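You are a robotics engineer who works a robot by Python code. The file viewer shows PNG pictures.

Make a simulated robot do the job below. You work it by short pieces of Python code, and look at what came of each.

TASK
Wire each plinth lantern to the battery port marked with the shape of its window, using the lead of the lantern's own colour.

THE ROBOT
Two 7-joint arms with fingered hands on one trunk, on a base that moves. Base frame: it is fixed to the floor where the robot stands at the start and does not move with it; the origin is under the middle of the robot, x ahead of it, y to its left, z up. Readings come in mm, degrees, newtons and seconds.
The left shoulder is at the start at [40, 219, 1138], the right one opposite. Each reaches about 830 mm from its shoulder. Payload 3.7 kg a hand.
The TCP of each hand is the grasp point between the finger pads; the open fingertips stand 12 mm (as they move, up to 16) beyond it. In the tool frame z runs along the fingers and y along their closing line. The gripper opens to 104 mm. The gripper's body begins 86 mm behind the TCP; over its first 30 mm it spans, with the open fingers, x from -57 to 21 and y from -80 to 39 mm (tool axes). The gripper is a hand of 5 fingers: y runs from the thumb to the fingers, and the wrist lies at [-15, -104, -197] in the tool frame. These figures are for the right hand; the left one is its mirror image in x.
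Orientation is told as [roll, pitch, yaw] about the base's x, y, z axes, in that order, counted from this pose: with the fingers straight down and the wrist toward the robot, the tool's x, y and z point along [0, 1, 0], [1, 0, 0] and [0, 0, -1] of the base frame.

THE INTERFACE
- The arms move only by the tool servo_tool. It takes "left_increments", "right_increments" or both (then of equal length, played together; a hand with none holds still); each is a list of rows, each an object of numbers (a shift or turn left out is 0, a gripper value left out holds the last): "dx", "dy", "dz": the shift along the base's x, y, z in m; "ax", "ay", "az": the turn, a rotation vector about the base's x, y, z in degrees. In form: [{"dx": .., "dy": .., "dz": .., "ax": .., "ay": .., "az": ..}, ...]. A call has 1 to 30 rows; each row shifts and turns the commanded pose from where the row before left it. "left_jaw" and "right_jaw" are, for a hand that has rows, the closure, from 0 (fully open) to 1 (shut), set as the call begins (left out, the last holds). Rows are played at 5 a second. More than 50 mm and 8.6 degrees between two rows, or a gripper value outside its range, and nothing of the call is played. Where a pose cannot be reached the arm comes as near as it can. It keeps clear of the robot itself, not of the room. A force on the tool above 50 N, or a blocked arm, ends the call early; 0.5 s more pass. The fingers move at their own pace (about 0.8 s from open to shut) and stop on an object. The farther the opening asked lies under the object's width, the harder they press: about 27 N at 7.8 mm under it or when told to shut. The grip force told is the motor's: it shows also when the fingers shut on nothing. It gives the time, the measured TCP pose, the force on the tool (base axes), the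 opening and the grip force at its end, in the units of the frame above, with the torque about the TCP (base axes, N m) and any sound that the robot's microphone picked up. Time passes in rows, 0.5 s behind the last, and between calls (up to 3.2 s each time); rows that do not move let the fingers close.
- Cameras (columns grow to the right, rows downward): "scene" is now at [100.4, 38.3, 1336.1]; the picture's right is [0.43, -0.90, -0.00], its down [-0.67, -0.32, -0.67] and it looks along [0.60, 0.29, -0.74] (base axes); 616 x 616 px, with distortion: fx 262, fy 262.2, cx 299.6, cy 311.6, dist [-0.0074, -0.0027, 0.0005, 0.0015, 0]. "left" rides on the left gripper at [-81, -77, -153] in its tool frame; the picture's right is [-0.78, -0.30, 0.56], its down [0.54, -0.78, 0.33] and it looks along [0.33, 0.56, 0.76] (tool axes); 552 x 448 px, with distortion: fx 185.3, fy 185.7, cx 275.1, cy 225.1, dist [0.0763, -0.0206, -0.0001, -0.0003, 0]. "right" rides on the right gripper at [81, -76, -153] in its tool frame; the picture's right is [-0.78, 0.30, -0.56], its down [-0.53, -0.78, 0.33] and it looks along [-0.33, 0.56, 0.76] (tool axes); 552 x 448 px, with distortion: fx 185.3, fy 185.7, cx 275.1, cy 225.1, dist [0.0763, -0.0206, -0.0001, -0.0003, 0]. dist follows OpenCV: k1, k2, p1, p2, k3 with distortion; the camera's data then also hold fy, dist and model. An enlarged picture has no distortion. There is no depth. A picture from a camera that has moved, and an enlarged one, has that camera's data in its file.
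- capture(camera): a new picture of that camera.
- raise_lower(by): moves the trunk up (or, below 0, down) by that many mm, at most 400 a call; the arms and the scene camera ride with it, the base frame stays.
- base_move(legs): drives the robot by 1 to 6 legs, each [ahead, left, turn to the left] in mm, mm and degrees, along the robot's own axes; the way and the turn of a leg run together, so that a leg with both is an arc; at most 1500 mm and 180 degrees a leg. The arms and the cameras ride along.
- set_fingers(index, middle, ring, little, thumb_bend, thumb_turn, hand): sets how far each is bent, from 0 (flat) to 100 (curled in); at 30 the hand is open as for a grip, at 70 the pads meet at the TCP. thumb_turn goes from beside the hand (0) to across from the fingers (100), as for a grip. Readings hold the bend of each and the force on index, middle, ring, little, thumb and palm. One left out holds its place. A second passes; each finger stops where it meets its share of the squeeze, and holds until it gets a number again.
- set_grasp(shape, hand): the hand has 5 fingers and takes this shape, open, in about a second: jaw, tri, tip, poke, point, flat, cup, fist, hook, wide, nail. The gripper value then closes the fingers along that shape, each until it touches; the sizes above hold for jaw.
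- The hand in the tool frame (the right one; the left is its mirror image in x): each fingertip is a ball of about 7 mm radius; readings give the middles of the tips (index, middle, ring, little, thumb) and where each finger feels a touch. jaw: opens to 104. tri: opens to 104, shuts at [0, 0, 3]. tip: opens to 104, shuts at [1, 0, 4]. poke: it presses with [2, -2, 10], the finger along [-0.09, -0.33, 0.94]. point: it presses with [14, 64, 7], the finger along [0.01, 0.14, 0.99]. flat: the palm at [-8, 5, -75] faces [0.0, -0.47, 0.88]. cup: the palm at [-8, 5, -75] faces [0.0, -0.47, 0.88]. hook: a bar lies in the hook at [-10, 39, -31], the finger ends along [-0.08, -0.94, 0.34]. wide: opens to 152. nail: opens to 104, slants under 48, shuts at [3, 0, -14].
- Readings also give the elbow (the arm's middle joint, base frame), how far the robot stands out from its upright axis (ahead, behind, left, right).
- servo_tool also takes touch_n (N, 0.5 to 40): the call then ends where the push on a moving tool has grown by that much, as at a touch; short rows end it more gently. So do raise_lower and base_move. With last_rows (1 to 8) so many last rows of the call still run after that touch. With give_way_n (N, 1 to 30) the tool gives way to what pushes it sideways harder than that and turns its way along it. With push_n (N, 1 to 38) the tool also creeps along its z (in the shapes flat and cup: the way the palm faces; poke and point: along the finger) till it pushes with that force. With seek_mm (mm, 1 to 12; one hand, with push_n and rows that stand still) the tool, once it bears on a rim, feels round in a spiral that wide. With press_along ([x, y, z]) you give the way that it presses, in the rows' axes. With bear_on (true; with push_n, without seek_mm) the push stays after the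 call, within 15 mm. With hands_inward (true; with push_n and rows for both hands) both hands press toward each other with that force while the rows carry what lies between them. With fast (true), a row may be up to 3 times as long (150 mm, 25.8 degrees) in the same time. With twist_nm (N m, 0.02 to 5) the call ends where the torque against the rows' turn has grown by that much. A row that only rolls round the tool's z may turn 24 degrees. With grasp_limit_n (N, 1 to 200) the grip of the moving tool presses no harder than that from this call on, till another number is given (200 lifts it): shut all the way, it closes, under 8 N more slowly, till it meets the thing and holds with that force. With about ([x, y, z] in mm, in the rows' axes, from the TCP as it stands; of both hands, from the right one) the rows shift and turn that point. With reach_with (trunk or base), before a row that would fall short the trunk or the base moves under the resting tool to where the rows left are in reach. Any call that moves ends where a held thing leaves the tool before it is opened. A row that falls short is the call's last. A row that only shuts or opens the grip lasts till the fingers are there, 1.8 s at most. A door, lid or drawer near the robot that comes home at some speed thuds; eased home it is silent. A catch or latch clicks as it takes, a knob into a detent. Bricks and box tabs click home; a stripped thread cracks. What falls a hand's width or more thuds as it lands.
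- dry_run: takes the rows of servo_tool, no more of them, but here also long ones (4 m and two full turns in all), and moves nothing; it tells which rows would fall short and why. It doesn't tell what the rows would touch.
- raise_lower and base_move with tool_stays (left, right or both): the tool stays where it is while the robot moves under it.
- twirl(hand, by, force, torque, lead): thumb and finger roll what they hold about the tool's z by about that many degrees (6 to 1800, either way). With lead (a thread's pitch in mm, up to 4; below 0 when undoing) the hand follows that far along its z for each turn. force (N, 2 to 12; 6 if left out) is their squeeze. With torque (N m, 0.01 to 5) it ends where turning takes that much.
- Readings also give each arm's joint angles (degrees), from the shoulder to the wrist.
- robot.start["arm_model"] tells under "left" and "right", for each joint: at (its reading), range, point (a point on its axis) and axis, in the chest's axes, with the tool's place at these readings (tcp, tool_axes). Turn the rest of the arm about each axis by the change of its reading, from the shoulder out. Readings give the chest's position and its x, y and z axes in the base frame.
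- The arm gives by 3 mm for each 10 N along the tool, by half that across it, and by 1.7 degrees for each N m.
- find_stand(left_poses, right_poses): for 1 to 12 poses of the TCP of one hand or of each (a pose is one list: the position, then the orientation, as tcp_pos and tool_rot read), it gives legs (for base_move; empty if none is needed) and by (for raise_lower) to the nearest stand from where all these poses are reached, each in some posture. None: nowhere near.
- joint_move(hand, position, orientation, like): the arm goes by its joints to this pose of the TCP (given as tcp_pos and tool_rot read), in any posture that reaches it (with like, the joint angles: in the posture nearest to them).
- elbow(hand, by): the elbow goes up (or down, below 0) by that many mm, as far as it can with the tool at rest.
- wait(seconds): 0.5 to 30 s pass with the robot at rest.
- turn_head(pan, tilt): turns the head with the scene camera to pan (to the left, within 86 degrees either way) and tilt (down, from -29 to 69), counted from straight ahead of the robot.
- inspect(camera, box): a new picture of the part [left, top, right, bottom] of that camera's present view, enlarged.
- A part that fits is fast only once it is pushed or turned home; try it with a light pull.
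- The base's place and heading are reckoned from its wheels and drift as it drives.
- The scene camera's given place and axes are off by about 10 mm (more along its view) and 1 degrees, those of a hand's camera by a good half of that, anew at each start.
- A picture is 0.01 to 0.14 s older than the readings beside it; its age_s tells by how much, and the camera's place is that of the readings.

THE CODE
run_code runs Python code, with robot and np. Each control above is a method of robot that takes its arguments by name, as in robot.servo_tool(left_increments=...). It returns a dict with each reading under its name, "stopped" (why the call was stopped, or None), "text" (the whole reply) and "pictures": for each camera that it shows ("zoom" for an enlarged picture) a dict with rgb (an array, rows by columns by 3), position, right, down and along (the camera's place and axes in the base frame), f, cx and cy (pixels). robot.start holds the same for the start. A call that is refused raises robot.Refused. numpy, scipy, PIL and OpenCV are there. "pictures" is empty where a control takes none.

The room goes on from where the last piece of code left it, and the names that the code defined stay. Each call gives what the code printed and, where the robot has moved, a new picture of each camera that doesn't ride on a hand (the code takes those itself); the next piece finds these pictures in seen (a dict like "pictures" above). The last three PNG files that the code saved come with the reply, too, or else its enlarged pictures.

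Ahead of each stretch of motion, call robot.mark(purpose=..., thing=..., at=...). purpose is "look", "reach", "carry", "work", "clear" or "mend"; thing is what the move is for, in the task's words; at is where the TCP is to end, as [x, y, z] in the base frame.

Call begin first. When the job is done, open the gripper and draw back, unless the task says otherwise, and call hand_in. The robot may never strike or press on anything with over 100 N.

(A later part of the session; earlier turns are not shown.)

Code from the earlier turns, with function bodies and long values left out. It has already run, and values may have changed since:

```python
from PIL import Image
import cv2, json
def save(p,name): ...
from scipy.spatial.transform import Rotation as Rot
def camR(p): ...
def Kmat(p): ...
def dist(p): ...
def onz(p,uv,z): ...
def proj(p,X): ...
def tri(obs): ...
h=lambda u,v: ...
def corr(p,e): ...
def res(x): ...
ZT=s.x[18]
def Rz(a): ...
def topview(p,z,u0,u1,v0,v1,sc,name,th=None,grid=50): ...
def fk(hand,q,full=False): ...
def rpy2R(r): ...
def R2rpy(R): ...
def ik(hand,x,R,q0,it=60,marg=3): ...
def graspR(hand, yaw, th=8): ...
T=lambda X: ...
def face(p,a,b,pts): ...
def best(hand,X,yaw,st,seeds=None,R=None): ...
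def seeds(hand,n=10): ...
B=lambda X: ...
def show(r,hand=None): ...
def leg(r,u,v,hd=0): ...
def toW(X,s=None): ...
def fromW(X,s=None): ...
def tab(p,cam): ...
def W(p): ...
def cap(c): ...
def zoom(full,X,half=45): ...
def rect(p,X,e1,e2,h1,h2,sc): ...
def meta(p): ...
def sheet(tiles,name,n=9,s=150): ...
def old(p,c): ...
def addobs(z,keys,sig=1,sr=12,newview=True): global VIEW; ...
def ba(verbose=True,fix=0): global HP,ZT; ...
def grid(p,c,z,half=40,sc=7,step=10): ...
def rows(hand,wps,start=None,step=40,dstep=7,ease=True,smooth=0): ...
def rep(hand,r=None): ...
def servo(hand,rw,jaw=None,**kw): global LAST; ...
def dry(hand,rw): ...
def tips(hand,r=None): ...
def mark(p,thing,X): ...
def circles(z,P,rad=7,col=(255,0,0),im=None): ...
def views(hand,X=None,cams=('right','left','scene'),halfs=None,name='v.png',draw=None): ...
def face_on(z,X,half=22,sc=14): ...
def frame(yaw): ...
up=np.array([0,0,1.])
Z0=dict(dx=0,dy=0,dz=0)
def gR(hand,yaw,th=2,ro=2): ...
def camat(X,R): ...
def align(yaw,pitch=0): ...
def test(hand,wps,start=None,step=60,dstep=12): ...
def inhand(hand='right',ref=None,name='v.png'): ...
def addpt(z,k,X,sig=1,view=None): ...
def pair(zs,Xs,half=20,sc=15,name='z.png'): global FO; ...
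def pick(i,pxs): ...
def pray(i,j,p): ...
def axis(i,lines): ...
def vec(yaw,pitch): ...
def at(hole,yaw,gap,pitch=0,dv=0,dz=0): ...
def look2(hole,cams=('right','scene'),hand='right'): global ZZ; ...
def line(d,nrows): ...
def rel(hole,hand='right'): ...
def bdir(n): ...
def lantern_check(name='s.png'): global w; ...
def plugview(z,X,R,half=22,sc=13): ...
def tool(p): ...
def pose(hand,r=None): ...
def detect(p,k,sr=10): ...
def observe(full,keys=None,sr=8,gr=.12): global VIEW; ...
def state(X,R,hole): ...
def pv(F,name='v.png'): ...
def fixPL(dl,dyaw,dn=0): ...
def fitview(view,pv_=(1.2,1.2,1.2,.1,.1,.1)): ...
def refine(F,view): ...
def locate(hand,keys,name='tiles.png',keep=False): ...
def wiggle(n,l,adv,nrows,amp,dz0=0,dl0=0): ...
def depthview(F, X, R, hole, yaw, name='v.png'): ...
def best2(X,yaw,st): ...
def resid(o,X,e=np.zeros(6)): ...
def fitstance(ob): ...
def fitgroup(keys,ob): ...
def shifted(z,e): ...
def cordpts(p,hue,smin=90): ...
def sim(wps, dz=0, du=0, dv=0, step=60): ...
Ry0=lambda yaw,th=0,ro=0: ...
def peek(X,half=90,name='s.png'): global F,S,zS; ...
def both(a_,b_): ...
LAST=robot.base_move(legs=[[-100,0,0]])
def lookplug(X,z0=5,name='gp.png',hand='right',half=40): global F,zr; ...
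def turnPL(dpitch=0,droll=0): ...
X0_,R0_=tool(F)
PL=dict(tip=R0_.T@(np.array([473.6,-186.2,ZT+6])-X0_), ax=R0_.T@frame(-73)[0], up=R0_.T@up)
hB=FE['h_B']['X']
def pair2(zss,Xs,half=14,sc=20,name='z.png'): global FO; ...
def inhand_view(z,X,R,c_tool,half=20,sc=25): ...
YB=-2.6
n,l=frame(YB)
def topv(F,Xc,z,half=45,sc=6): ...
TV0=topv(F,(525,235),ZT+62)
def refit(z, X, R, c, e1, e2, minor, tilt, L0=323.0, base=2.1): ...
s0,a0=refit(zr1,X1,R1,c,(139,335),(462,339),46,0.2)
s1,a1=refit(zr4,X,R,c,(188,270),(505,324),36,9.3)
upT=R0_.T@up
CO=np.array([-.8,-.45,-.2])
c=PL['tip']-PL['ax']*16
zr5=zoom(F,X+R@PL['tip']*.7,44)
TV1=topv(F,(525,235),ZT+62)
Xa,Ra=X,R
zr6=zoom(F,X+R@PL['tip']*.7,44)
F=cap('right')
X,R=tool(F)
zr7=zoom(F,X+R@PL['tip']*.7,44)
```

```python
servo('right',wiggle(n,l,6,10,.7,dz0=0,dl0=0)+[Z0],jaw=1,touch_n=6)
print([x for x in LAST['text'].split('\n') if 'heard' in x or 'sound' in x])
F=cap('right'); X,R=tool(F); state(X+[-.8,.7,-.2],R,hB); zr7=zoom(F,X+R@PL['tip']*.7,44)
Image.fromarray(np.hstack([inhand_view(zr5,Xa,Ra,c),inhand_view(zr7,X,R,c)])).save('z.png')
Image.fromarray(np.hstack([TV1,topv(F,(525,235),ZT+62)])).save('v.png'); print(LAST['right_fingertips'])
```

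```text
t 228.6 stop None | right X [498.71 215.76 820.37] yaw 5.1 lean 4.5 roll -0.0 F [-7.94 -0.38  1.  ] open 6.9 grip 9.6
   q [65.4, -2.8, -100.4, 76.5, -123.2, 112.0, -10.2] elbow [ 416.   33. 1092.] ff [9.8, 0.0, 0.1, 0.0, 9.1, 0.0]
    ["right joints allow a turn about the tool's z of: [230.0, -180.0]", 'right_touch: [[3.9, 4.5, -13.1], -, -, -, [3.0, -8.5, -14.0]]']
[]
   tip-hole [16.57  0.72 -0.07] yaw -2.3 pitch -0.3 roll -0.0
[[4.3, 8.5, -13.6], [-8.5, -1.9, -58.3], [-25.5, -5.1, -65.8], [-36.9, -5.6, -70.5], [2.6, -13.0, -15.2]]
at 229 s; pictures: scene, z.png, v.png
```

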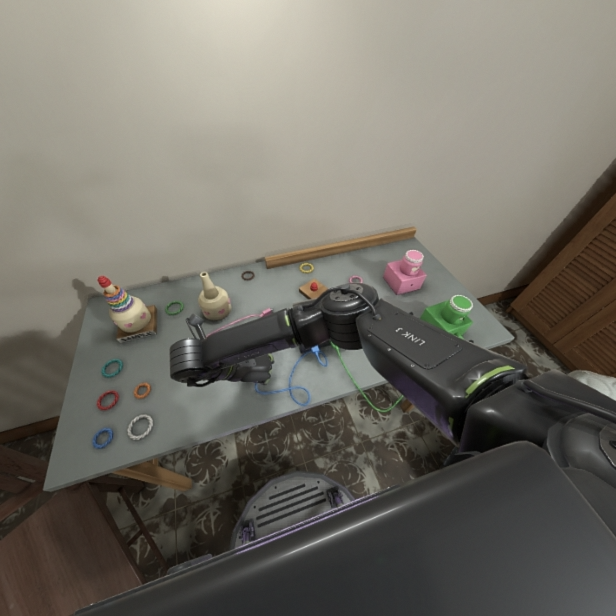

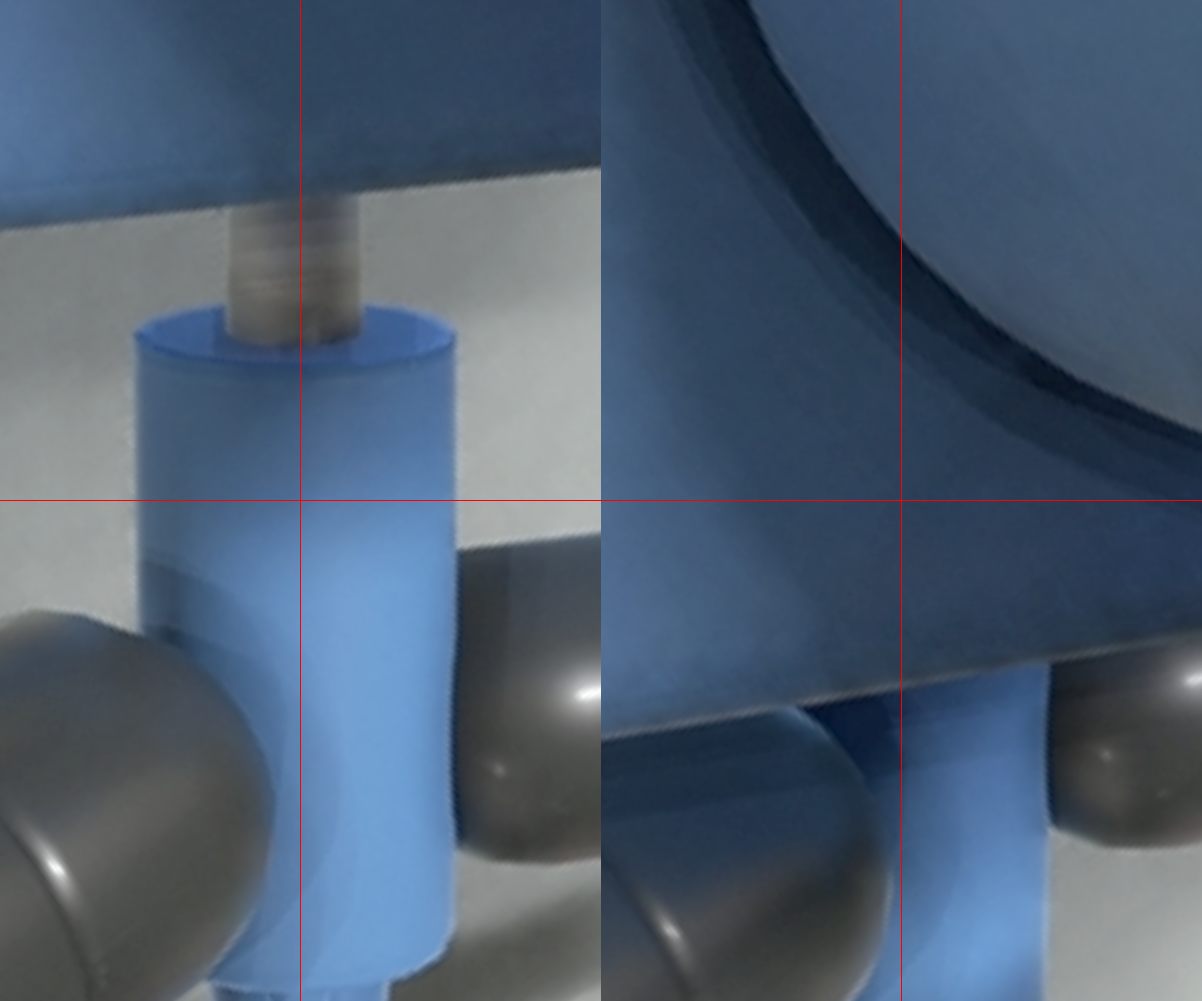

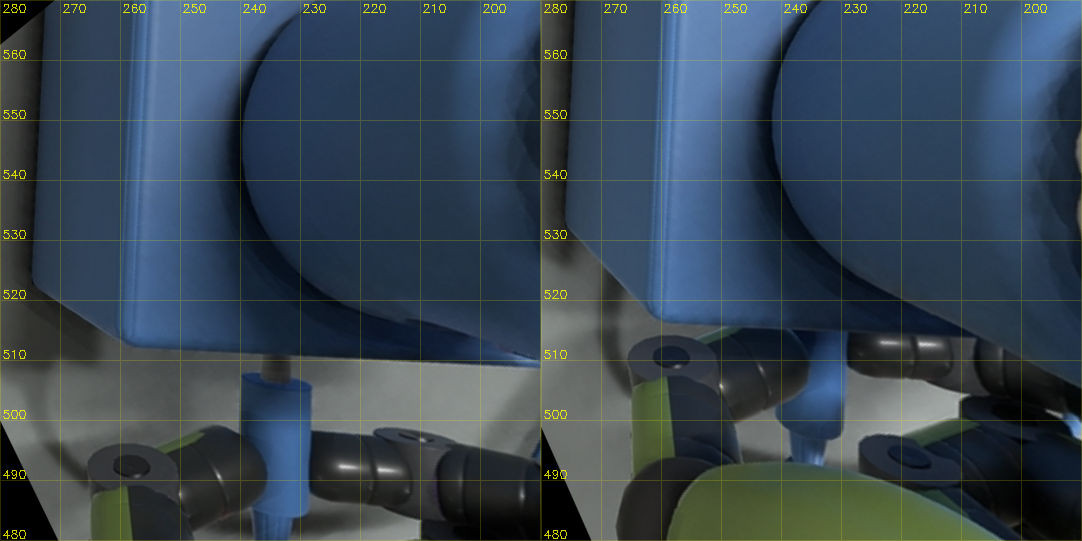

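```python
def ihv(z,X,R,half=30,sc=14): return inhand_view(z,X,R,PL['tip']-PL['ax']*24,half,sc)
zr8=zoom(F,X+R@(PL['tip']-PL['ax']*24),60)
Image.fromarray(np.hstack([ihv(zr5,Xa,Ra),ihv(zr8,X,R),cv2.resize(zr8['rgb'],(1034,841))])).save('z.png')
FL=cap('left'); S=cap('scene'); tip1=X+R@PL['tip']
Image.fromarray(np.hstack([cv2.resize(zoom(FL,tip1,70)['rgb'],(757,616)),zoom(S,tip1,50)['rgb']])).save('s2.png')
```

```text
at 229 s; pictures: s2.png
```

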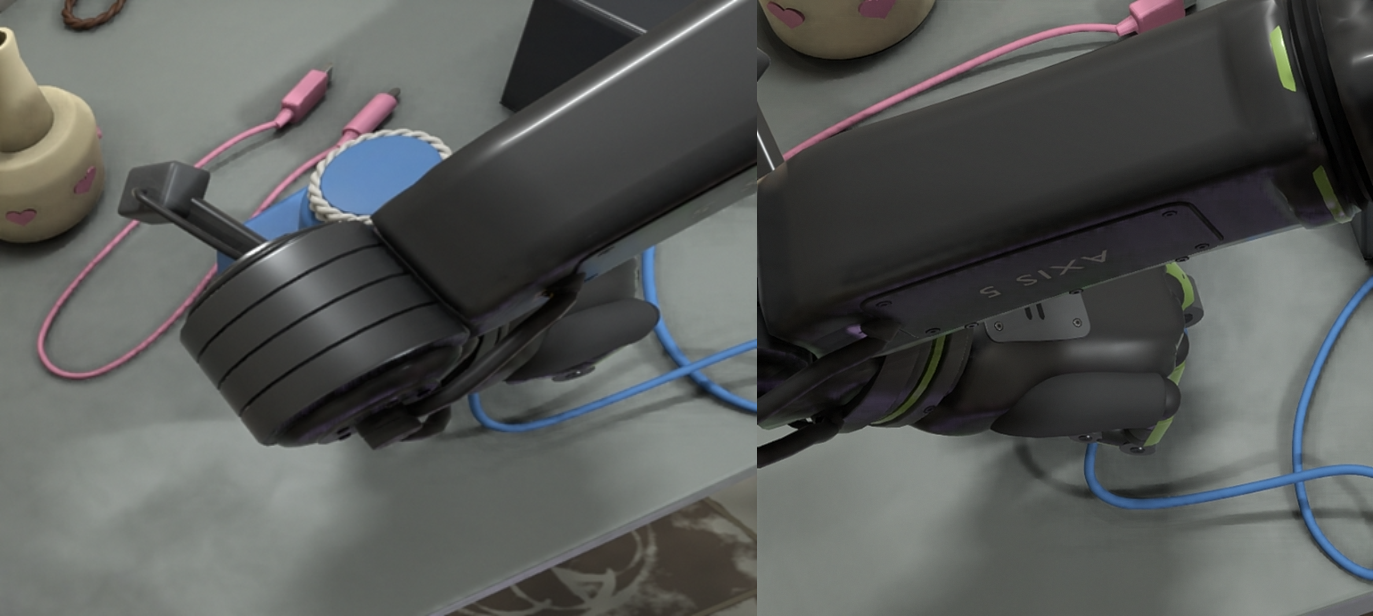

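```python
Image.fromarray(np.hstack([ihv(zr5,Xa,Ra),ihv(zr8,X,R),cv2.resize(zr8['rgb'],(900,841))])).save('z.png')
```

```text
at 229 s; pictures: z.png
```

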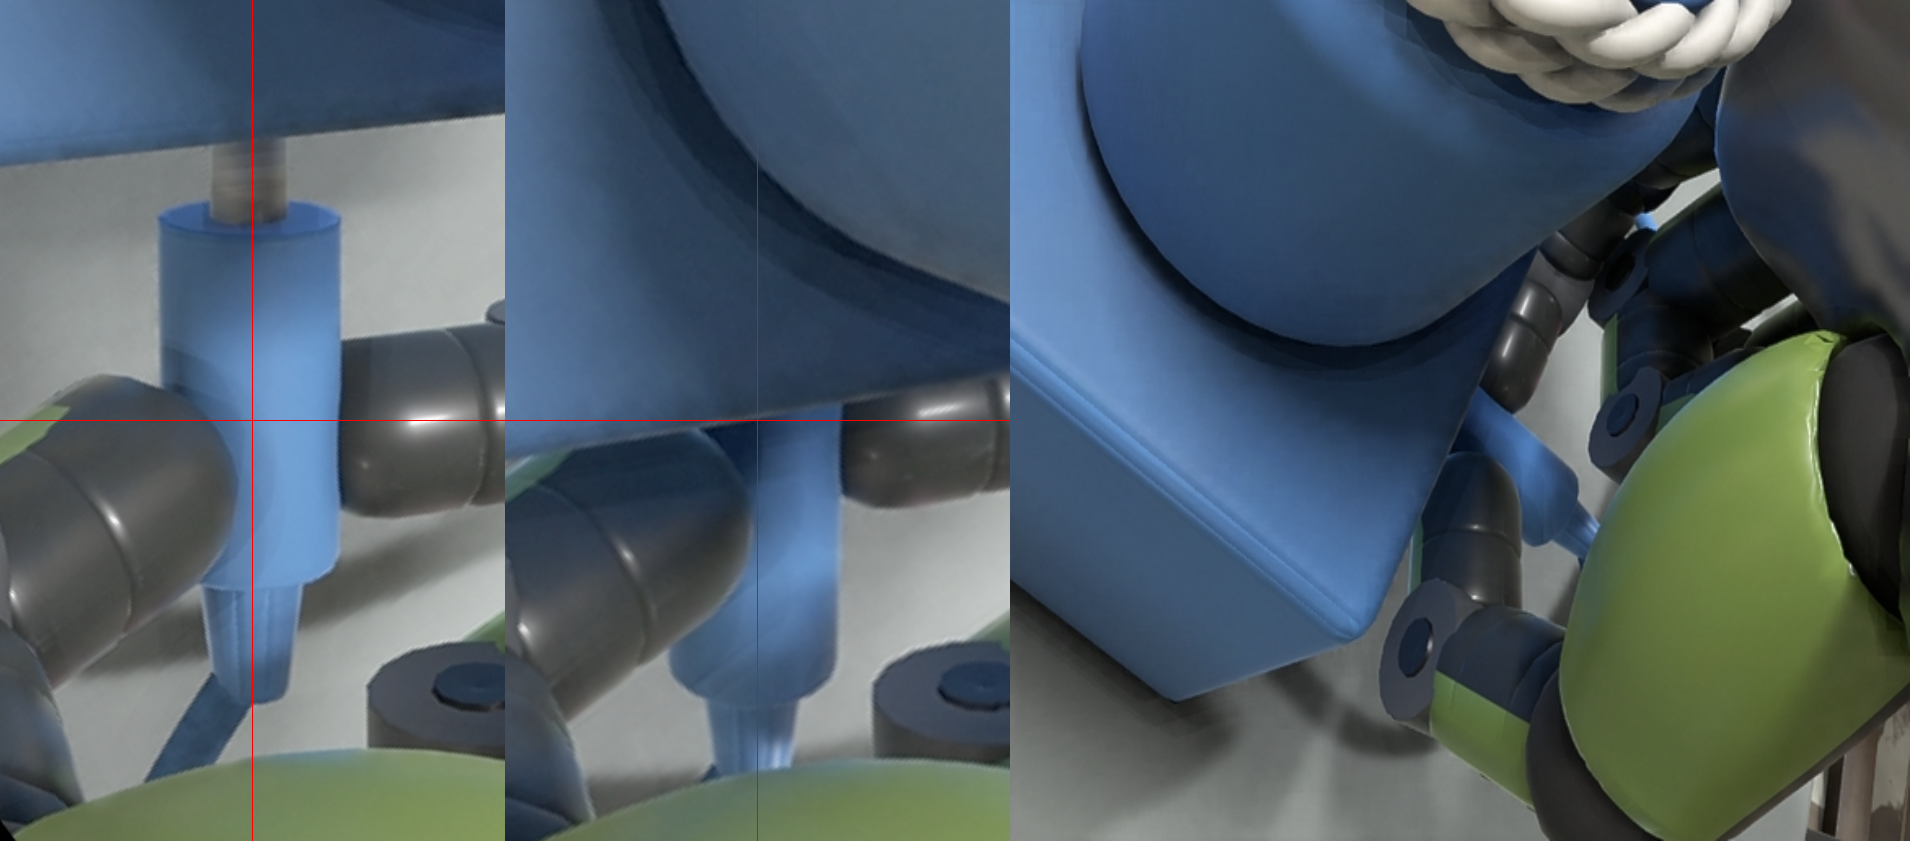

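```python
def RL(yaw=20,a=40,roll=10):
    a=np.radians(a); M=np.array([[1,0,0],[0,-np.sin(a),np.cos(a)],[0,-np.cos(a),-np.sin(a)]]).T
    return Rz(yaw)@Rot.from_rotvec([0,np.radians(roll),0]).as_matrix()@M
XL,RL0=pose('left'); print(XL,RL0.round(2))
for yaw,a,ro in [(15,42,10),(20,42,10),(20,50,10)]:
    Rl=RL(yaw,a,ro); Xl=np.array([615,238,843.])
    print(yaw,a,'cam',Xl+Rl@[-81,-77,-153],'wrist',Xl+Rl@[15,-104,-197],'top',Xl+Rl@[-23,41,-86],'finger',Rl@[.09,-.33,.94])
    wps=[([540,440,1000],RL(45,60,5)),([600,350,885],Rl),([617,280,850],Rl),(Xl,Rl)]
    test('left',wps)
print('right cam',W(F)['position'],'right wrist',X+R@[-15,-104,-197])
zv=zoom(FL,[700,280,ZT],70); Image.fromarray(grid(zv,(680,280),ZT,130,3)).save('z.png')
```

```text
[ 384.64  522.11 1223.2 ] [[ 0.  1.  0.]
 [ 1. -0. -0.]
 [-0.  0. -1.]]
15 42 cam [502.76 378.98 901.53] wrist [582.51 452.9  894.1 ] top [598.44 271.33 933.67] finger [ 0.06 -0.48 -0.88]
10 every row is in reach
20 42 cam [490.9  368.66 901.53] wrist [563.91 449.25 894.1 ] top [595.6  269.76 933.67] finger [ 0.1  -0.47 -0.88]
10 every row is in reach
20 50 cam [497.28 362.58 923.75] wrist [572.04 441.9  923.18] top [600.6  258.16 937.83] finger [ 0.05 -0.36 -0.93]
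10 every row is in reach
right cam [561.59 303.28 979.22] right wrist [ 459.17  316.56 1015.63]
at 229 s; pictures: scene, z.png
```

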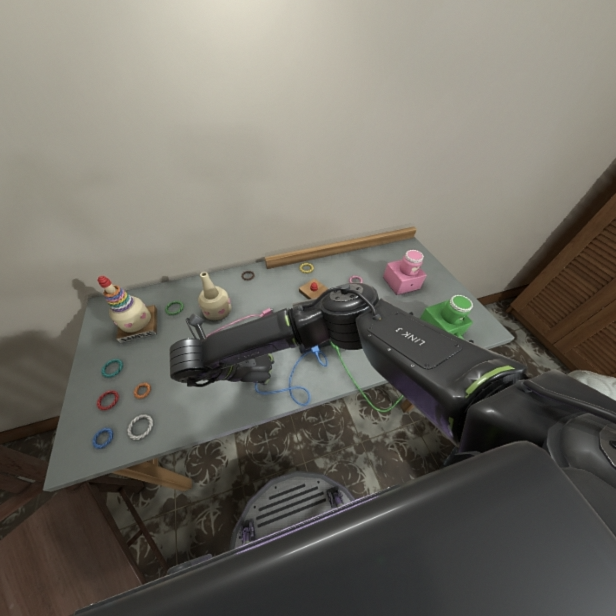

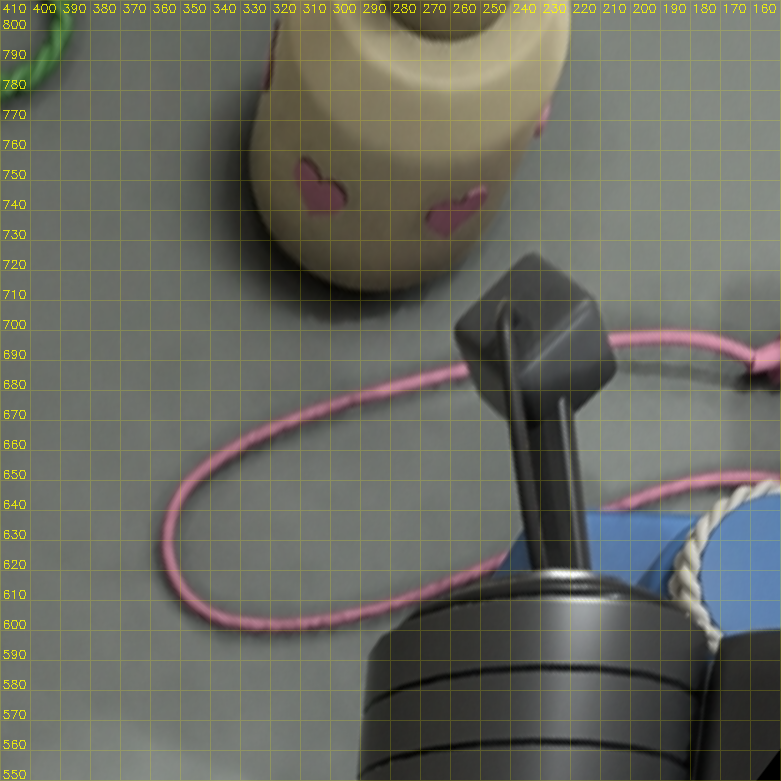

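```python
Rl=RL(20,42,10); Xl=np.array([615,238,843.])
mark('reach','blue lantern: steady it from behind',Xl)
LAST=robot.set_grasp(shape='poke',hand='left'); print(LAST['left_fingertips'])
wps=[([470,480,1110],RL(70,78,2)),([545,430,985],RL(42,58,6)),([600,350,885],Rl),([618,290,856],Rl)]
servo('left',rows('left',wps,step=42,dstep=7,smooth=2)+[Z0],touch_n=None) if False else servo('left',rows('left',wps,step=42,dstep=7,smooth=2)+[Z0])
print(LAST['right_wrist_force'])
FL=cap('left'); F=cap('right'); X,R=tool(F); zl=zoom(FL,[505,217,832],44)
Image.fromarray(np.hstack([cv2.resize(FL['rgb'],(650,528)),cv2.resize(zl['rgb'],(650,528)),cv2.resize(F['rgb'],(650,528))])).save('z.png')
```

```text
[[-2.3, 3.9, 3.8], [8.4, -4.2, -45.6], [24.3, -7.4, -53.3], [36.9, -9.4, -54.9], [-10.6, 1.6, -38.8]]
t 233.8 stop None | left X [619.03 291.26 853.66] yaw -160.1 lean 10.2 roll 47.1 F [-0.19 -0.25  0.3 ] open 0.2 grip 0.1
   q [26.6, 17.3, -18.7, 59.5, 112.0, -64.1, -86.5] elbow [281. 526. 967.] ff [0.1, 0.0, 0.0, 0.0, 0.0, 0.0]
    ["left joints allow a turn about the tool's z of: [50.0, -40.0]", 'right_touch: [[3.9, 4.8, -12.9], -, -, -, [3.0, -6.6, -14.1]]']
[-5.7, -1.2, 1.2]
at 234 s; pictures: scene, z.png
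```

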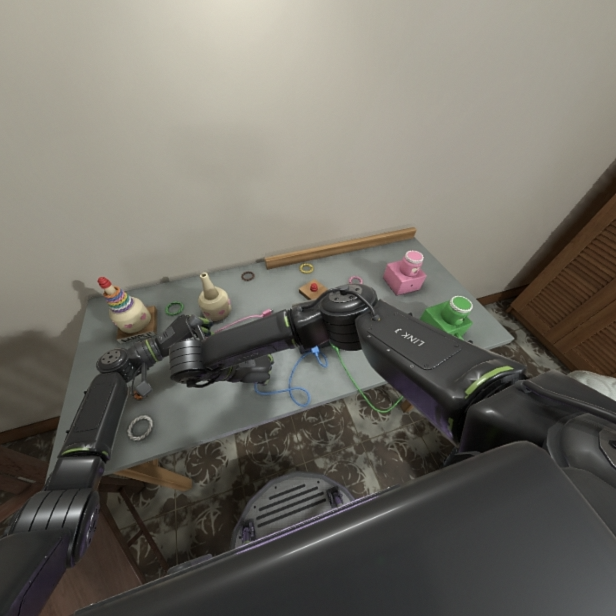

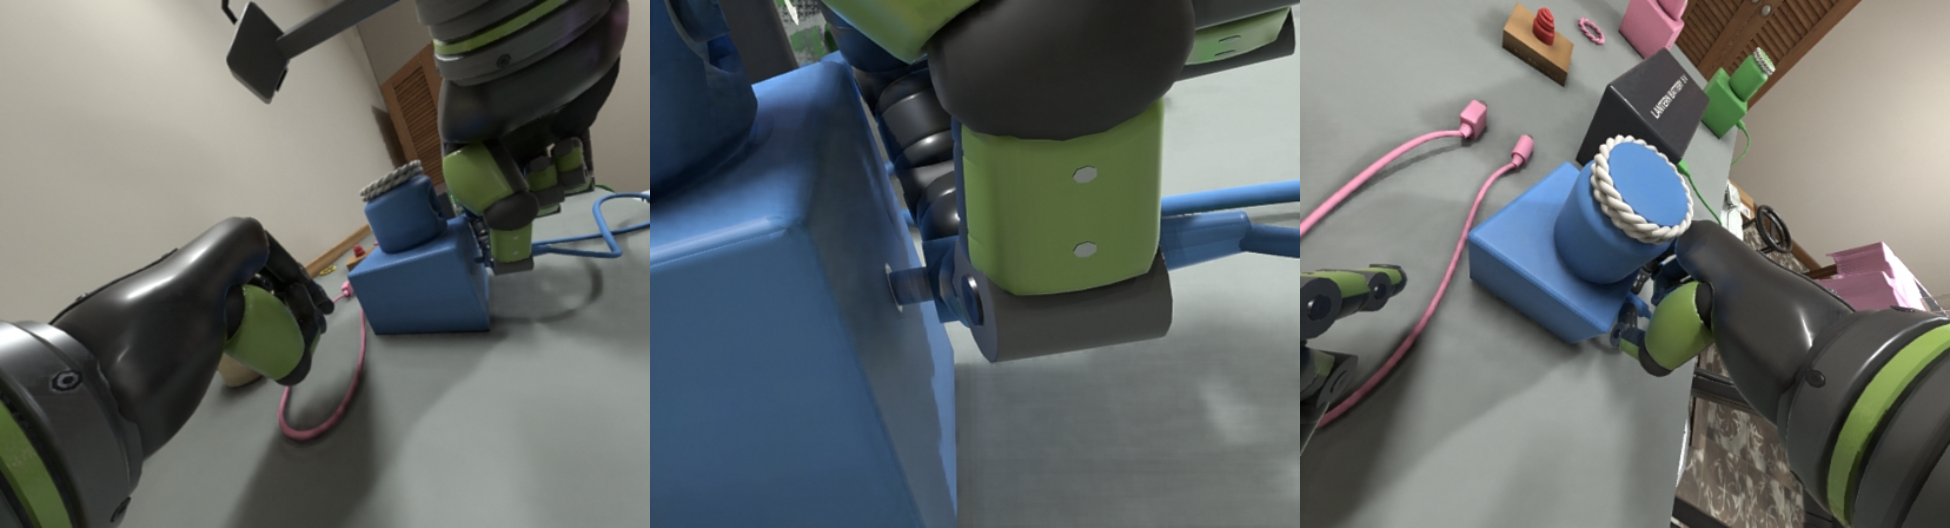

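```python
hB2=hB+n*4.3
zl=zoom(FL,hB2-n*15,44)
im=rect(zl,hB2-n*20,-n,-up,40,22,16).copy(); im=(255*(im/255.)**.7).astype(np.uint8); H_,W_=im.shape[:2]
for d in range(-10,60,10):
    x=W_//2+(d-20)*16; cv2.line(im,(x,0),(x,H_),(255,0,0),1); cv2.putText(im,str(d),(x+2,14),0,.5,(255,255,0),1)
cv2.line(im,(0,H_//2),(W_,H_//2),(255,0,0),1)
Image.fromarray(im).save('z.png'); print(W(FL)['position'])
```

```text
[498.54 417.44 909.08]
at 234 s; pictures: z.png
```

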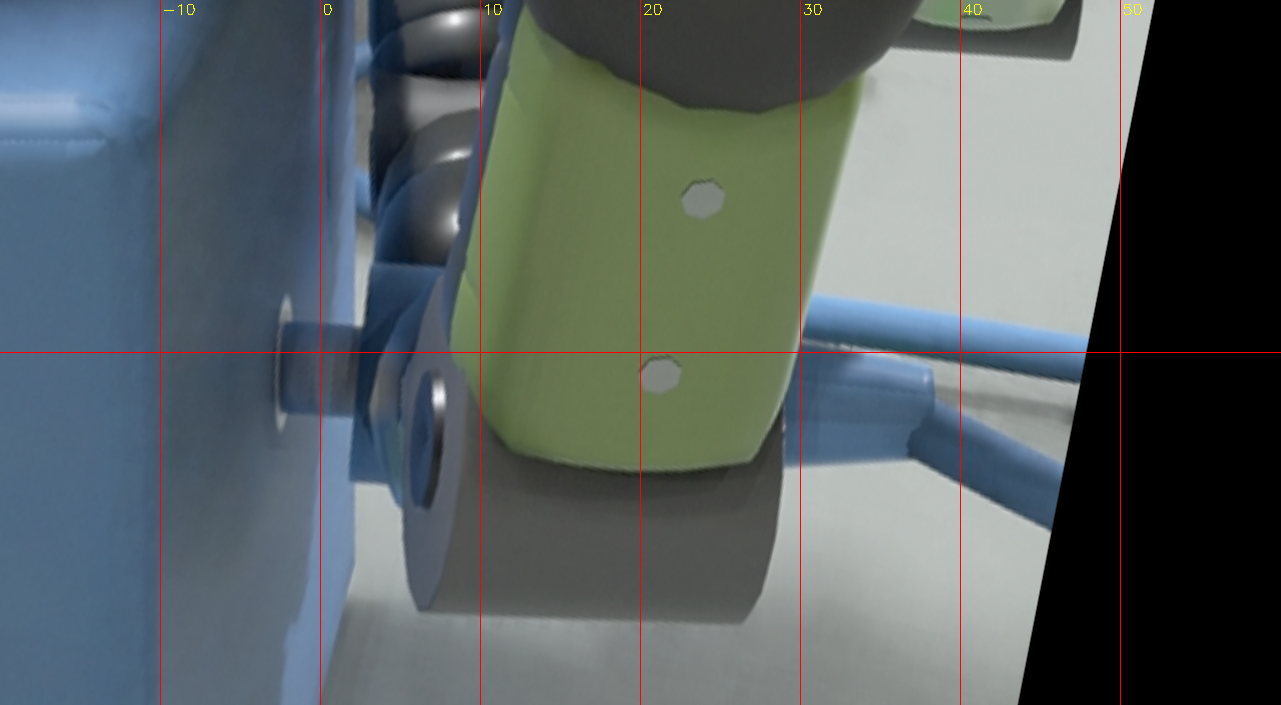

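```python
XL,RLc=tool(FL); tl=tips('left'); print(tl[0],XL)
zz=zoom(F,[585,250,855],110); g1=grid(zz,(570,245),ZT+62,65,6)
g2=cv2.resize(circles(zz,tl[[0]]),(961,781))
Image.fromarray(np.hstack([g1,g2])).save('z.png')
```

```text
[615.67 288.81 851.28] [619.03 291.26 853.66]
at 234 s; pictures: z.png
```

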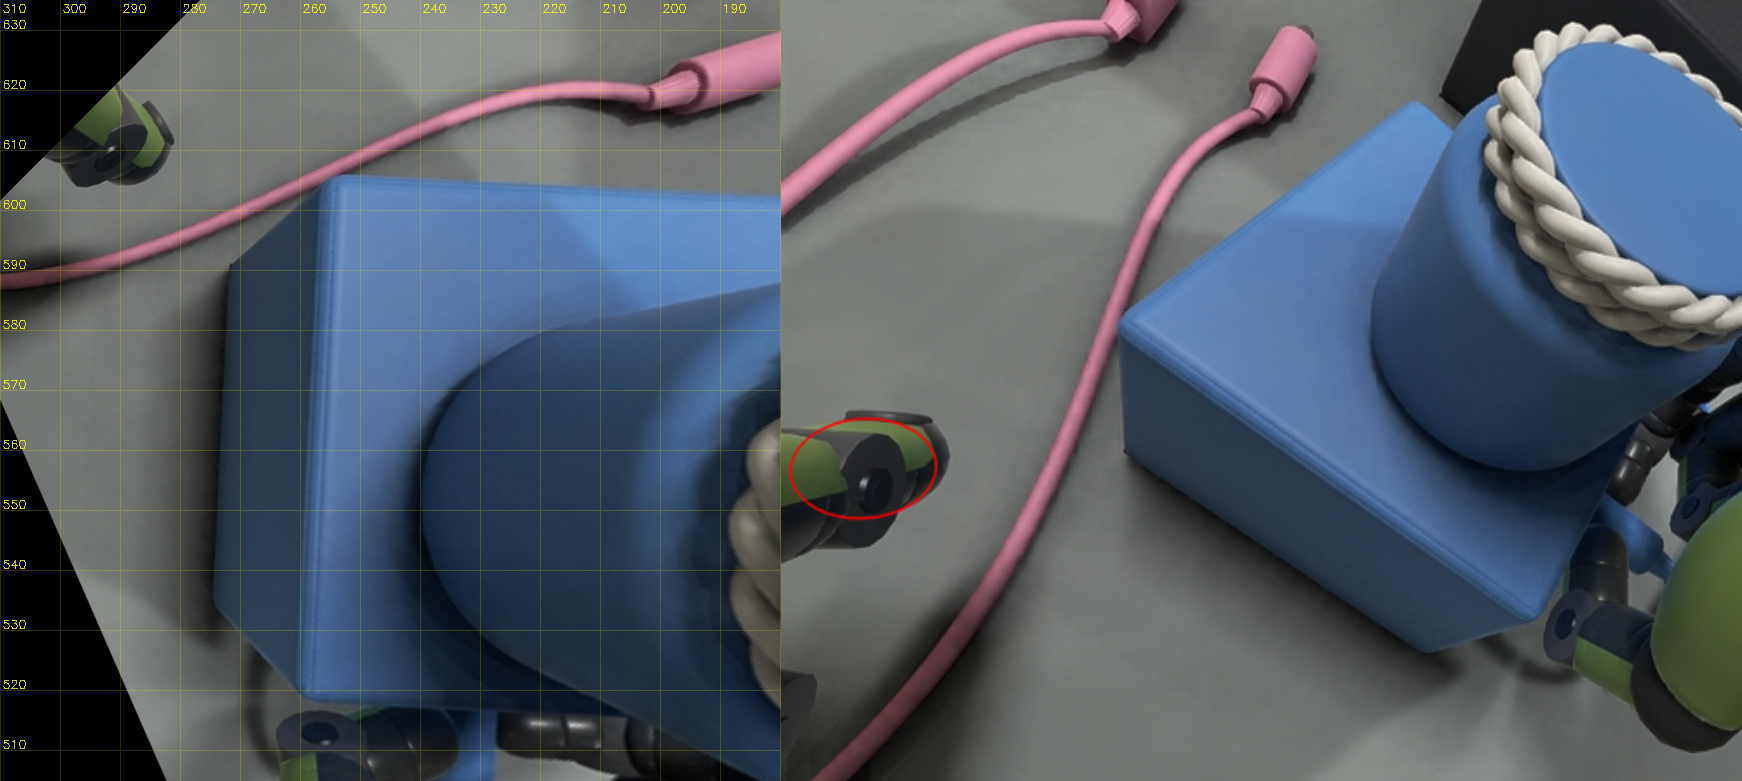

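```python
servo('left',rows('left',[([624,262,847],Rl),([623,240,843],Rl)],step=16,dstep=7))
servo('left',line([-9,0.4,0],5),touch_n=1.8)
print(LAST['right_wrist_force'],LAST['left_touch'] if 'left_touch' in LAST else None)
FL=cap('left'); F=cap('right'); X,R=tool(F)
def sidev(FL,h,half=40):
    zl=zoom(FL,h-n*15,44)
    im=rect(zl,h-n*20,-n,-up,half,22,14).copy(); im=(255*(im/255.)**.7).astype(np.uint8); H_,W_=im.shape[:2]
    for d in range(-10,60,10):
        x=W_//2+(d-20)*14; cv2.line(im,(x,0),(x,H_),(255,0,0),1); cv2.putText(im,str(d),(x+2,14),0,.5,(255,255,0),1)
    cv2.line(im,(0,H_//2),(W_,H_//2),(255,0,0),1); return im
hB2=hB+n*6
Image.fromarray(np.hstack([sidev(FL,hB2),cv2.resize(F['rgb'],(760,617))])).save('z.png')
```

```text
t 235.4 stop None | left X [622.37 238.   843.58] yaw -160.0 lean 9.8 roll 46.8 F [-0.09  0.03  0.7 ] open 0.2 grip 0.0
   q [27.5, 12.6, -21.7, 58.3, 109.6, -59.4, -86.9] elbow [289. 501. 960.] ff [0.1, 0.1, 0.0, 0.0, 0.1, 0.0]
    ["left joints allow a turn about the tool's z of: [50.0, -40.0]", 'right_touch: [[3.6, 4.4, -12.8], -, -, -, [4.0, -7.6, -14.5]]']
t 236.8 stop stopped in row 4 (left hand): the force on the tool changed by as much as was asked; the commanded pose now lies on the row's line, as far along as the tool got | left X [618.75 239.83 845.59] yaw -160.1 lean 10.0 roll 46.7 F [ 0.22 -0.29 -0.3 ] open 0.2 grip 0.1
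   q [26.7, 13.0, -21.7, 59.9, 109.4, -59.0, -86.1] elbow [285. 504. 960.] ff [0.2, 0.0, 0.0, 0.0, 0.1, 0.0]
    ["left joints allow a turn about the tool's z of: [50.0, -30.0]", "stopped in row 4 (left hand): the force on the tool changed by as much as was asked; the commanded pose now lies on the row's line, as far along as the tool got", 'left_touch: [[-6.2, 8.3, -23.0], -, -, -, -]', 'right_touch: [[3.7, 5.8, -12.4], -, -, -, [4.1, -6.8, -15.7]]']
[-1.9, -1.7, 0.5] [[-6.2, 8.3, -23.0], None, None, None, None]
at 237 s; pictures: scene, z.png
```

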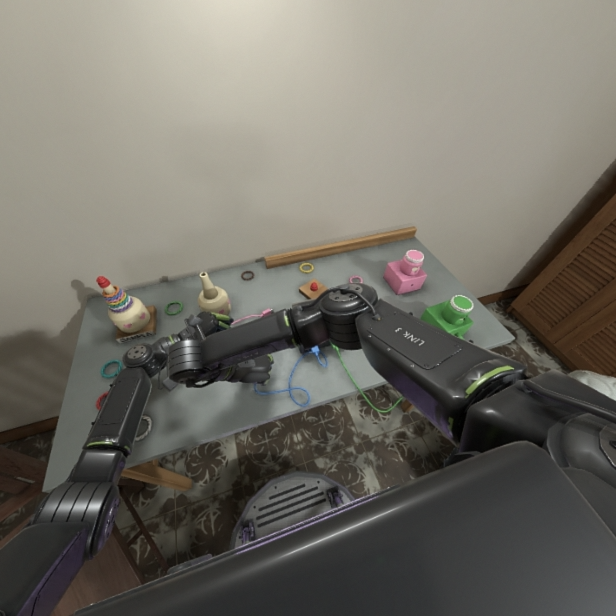

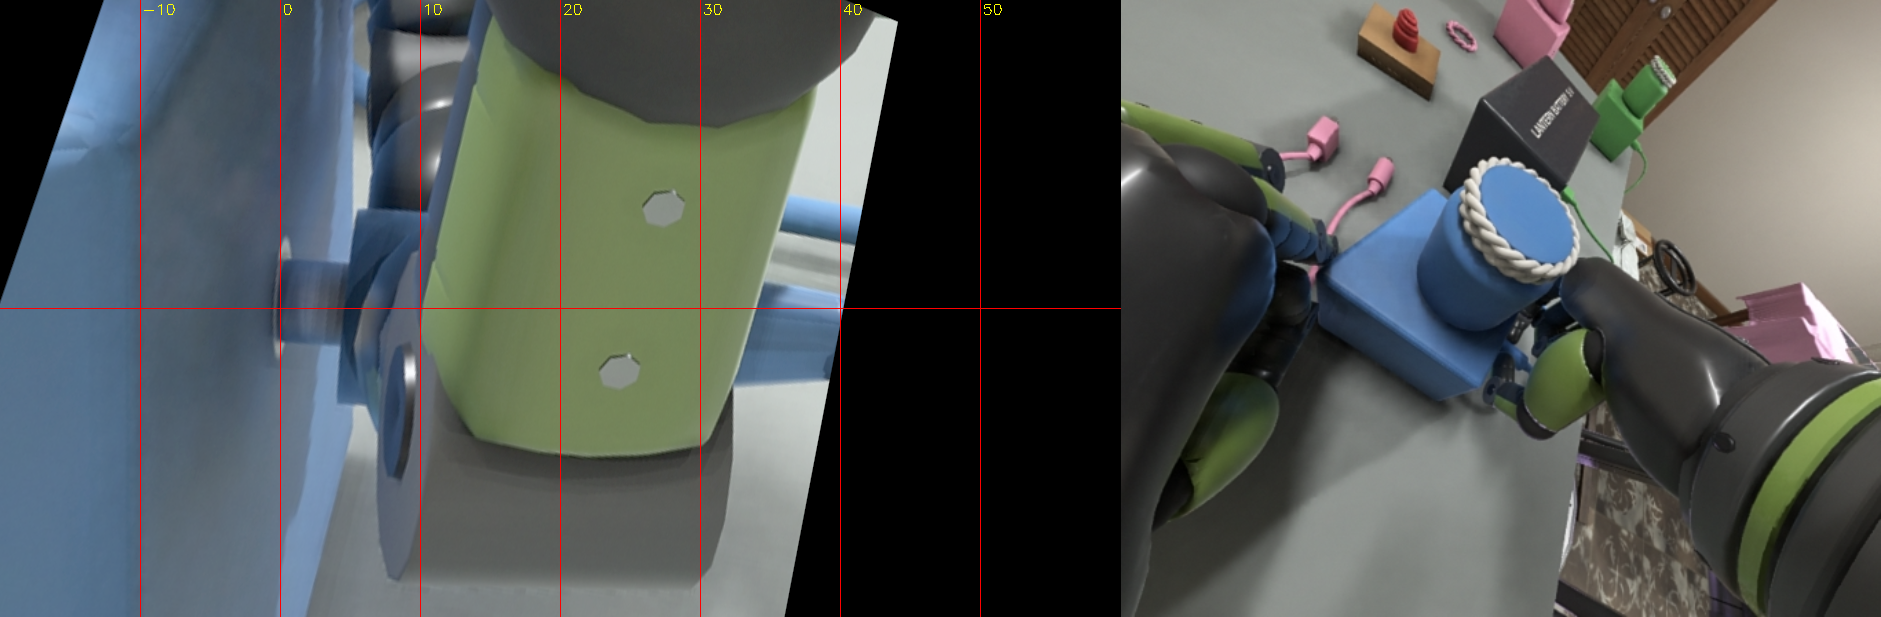

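```python
mark('mend','blue lead round plug: take it further back',X-n*13)
servo('right',[Z0]*3+line(-n*13,4)+[Z0],jaw=0.82)
FL=cap('left'); F=cap('right'); X,R=tool(F); print(LAST['right_fingertips'])
def topd(F,h,half=30,sc=11):
    zt=zoom(F,h-n*22,50); im=rect(zt,h-n*22,-l,-n,half,28,sc).copy(); im=(255*(im/255.)**.75).astype(np.uint8); H_,W_=im.shape[:2]
    for d in range(0,55,10):
        y=H_//2+(d-22)*sc; cv2.line(im,(0,y),(W_,y),(255,0,0),1); cv2.putText(im,str(d),(2,y-2),0,.5,(255,255,0),1)
    cv2.line(im,(W_//2,0),(W_//2,H_),(255,0,0),1); return im
Image.fromarray(np.hstack([sidev(FL,hB2),topd(F,hB2)])).save('z.png')
```

```text
t 239.5 stop None | right X [486.74 216.66 822.  ] yaw 5.0 lean 4.6 roll 0.2 F [-0.47  0.48  0.1 ] open 19.7 grip 0.1
   q [64.9, -2.6, -100.4, 79.5, -122.9, 113.5, -7.4] elbow [ 409.   34. 1092.] ff [0.0, 0.0, 0.0, 0.0, 0.0, 0.1]
    ["right joints allow a turn about the tool's z of: [230.0, -110.0]", 'left_touch: [[-9.1, 5.5, -21.6], -, -, -, -]']
[[3.4, 17.2, -13.3], [-7.5, -3.7, -47.5], [-25.5, -7.1, -56.1], [-36.6, -8.8, -61.9], [2.4, -16.8, -16.0]]
at 240 s; pictures: scene, z.png
```

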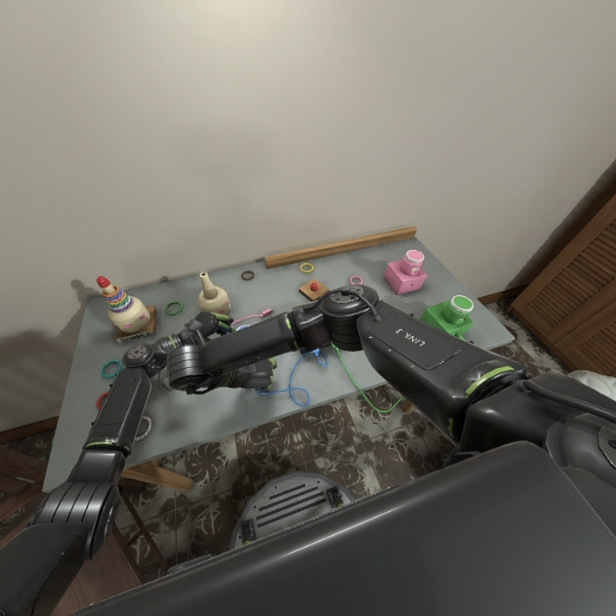

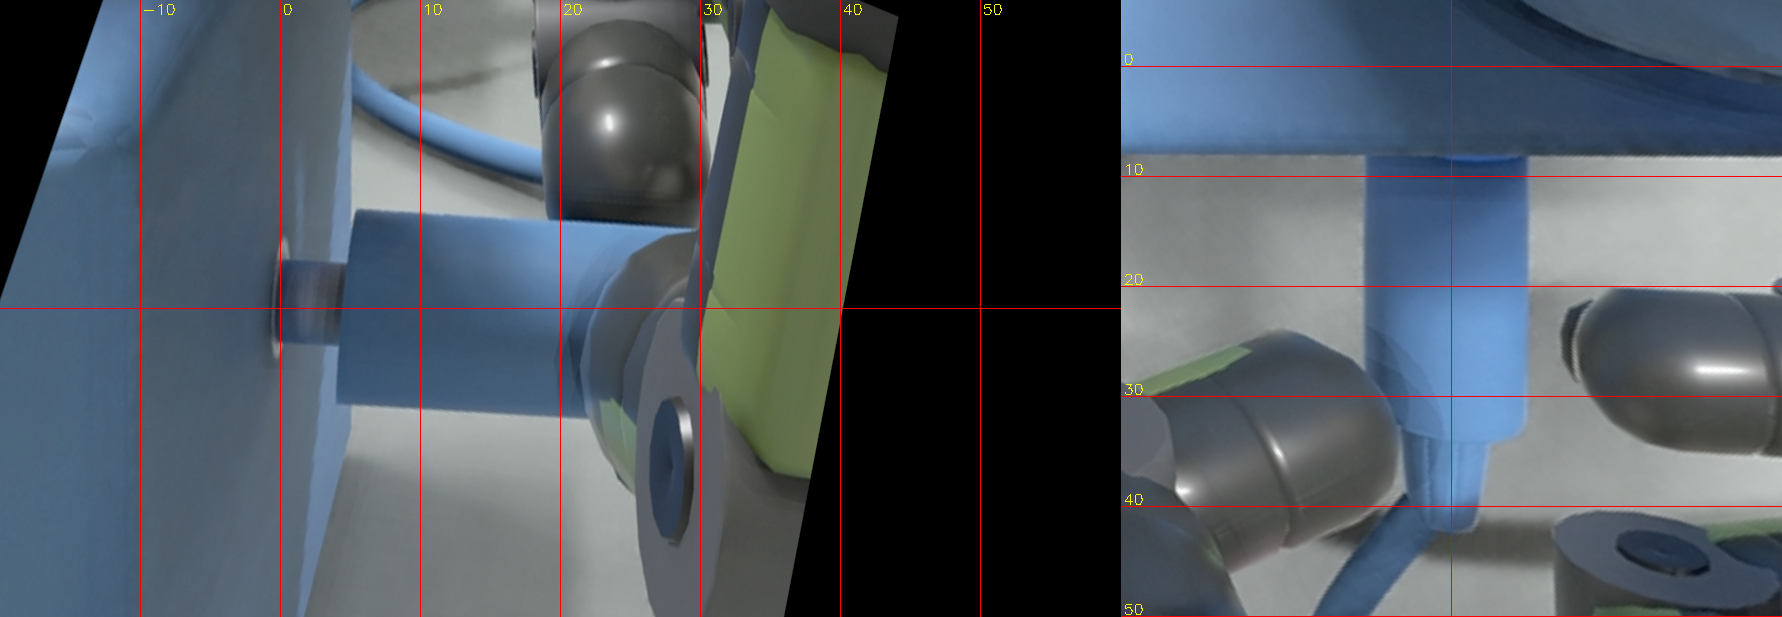

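```python
Rn=Ry0(-5,4.6); pc=np.array([3.3,-1.5,-14.5])
Pw=hB2-n*26+[0,-.3,-2.0]; Xn=Pw-Rn@pc; print(Xn-X)
servo('right',rows('right',[(Xn,Rn)],step=2,dstep=3.5)+[Z0],jaw=.82)
FL=cap('left'); F=cap('right'); X,R=tool(F); print(X+R@pc-Pw)
Image.fromarray(np.hstack([sidev(FL,hB2),topd(F,hB2)])).save('z.png')
```

```text
[ 0.77 -0.77 -6.28]
t 240.9 stop None | right X [488.17 215.89 813.44] yaw -5.0 lean 4.3 roll -0.1 F [ 1.04 -0.67 -0.6 ] open 19.7 grip 0.0
   q [63.0, -4.1, -97.8, 73.2, -120.7, 114.3, -2.4] elbow [ 407.   41. 1083.] ff [0.0, 0.0, 0.1, 0.0, 0.0, 0.0]
    ["right joints allow a turn about the tool's z of: [220.0, -120.0]", 'left_touch: [[-10.7, 3.3, -21.4], -, -, -, -]']
[ 0.72 -0.04 -2.28]
at 241 s; pictures: scene, z.png
```

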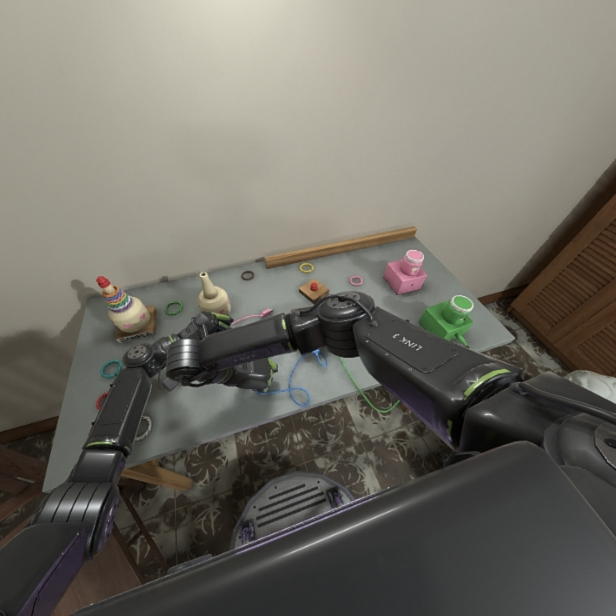

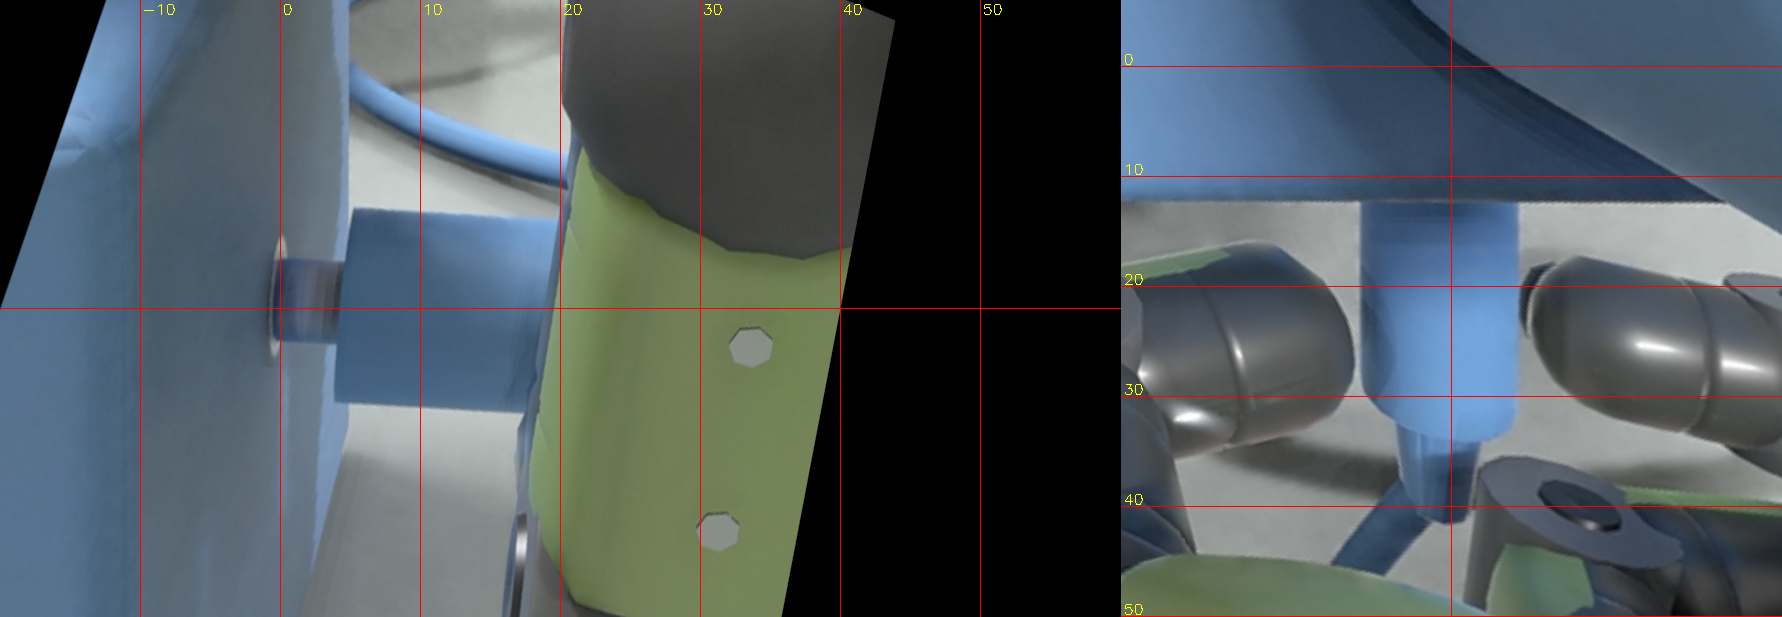

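```python
servo('right',line([0,0,1.6],2)+[Z0]*3+line([0,.5,1.6],2)+[Z0],jaw=1,grasp_limit_n=13)
FL=cap('left'); F=cap('right'); X,R=tool(F); print(X+R@pc-(hB2-n*26),LAST['right_fingertips'])
Image.fromarray(np.hstack([sidev(FL,hB2),topd(F,hB2)])).save('z.png')
```

```text
t 243.7 stop None | right X [487.21 214.39 815.4 ] yaw -4.9 lean 4.4 roll 0.0 F [-1.99  0.04 -3.6 ] open 0.0 grip 12.4
   q [63.1, -4.0, -97.8, 73.6, -120.6, 114.4, -2.3] elbow [ 409.   43. 1086.] ff [0.1, 1.0, 0.1, 0.0, 11.7, 0.1]
    ["right joints allow a turn about the tool's z of: [220.0, -120.0]", 'left_touch: [[-8.6, 4.9, -22.0], -, -, -, -]', 'right_touch: [-, [-8.8, 1.6, -32.6], -, -, [3.4, -3.0, -14.0]]']
[-0.26 -1.79 -2.33] [[3.5, 2.3, -13.9], [-8.1, -1.3, -58.8], [-24.7, -5.0, -64.8], [-37.2, -5.1, -71.3], [1.9, -7.9, -15.0]]
at 244 s; pictures: scene, z.png
```

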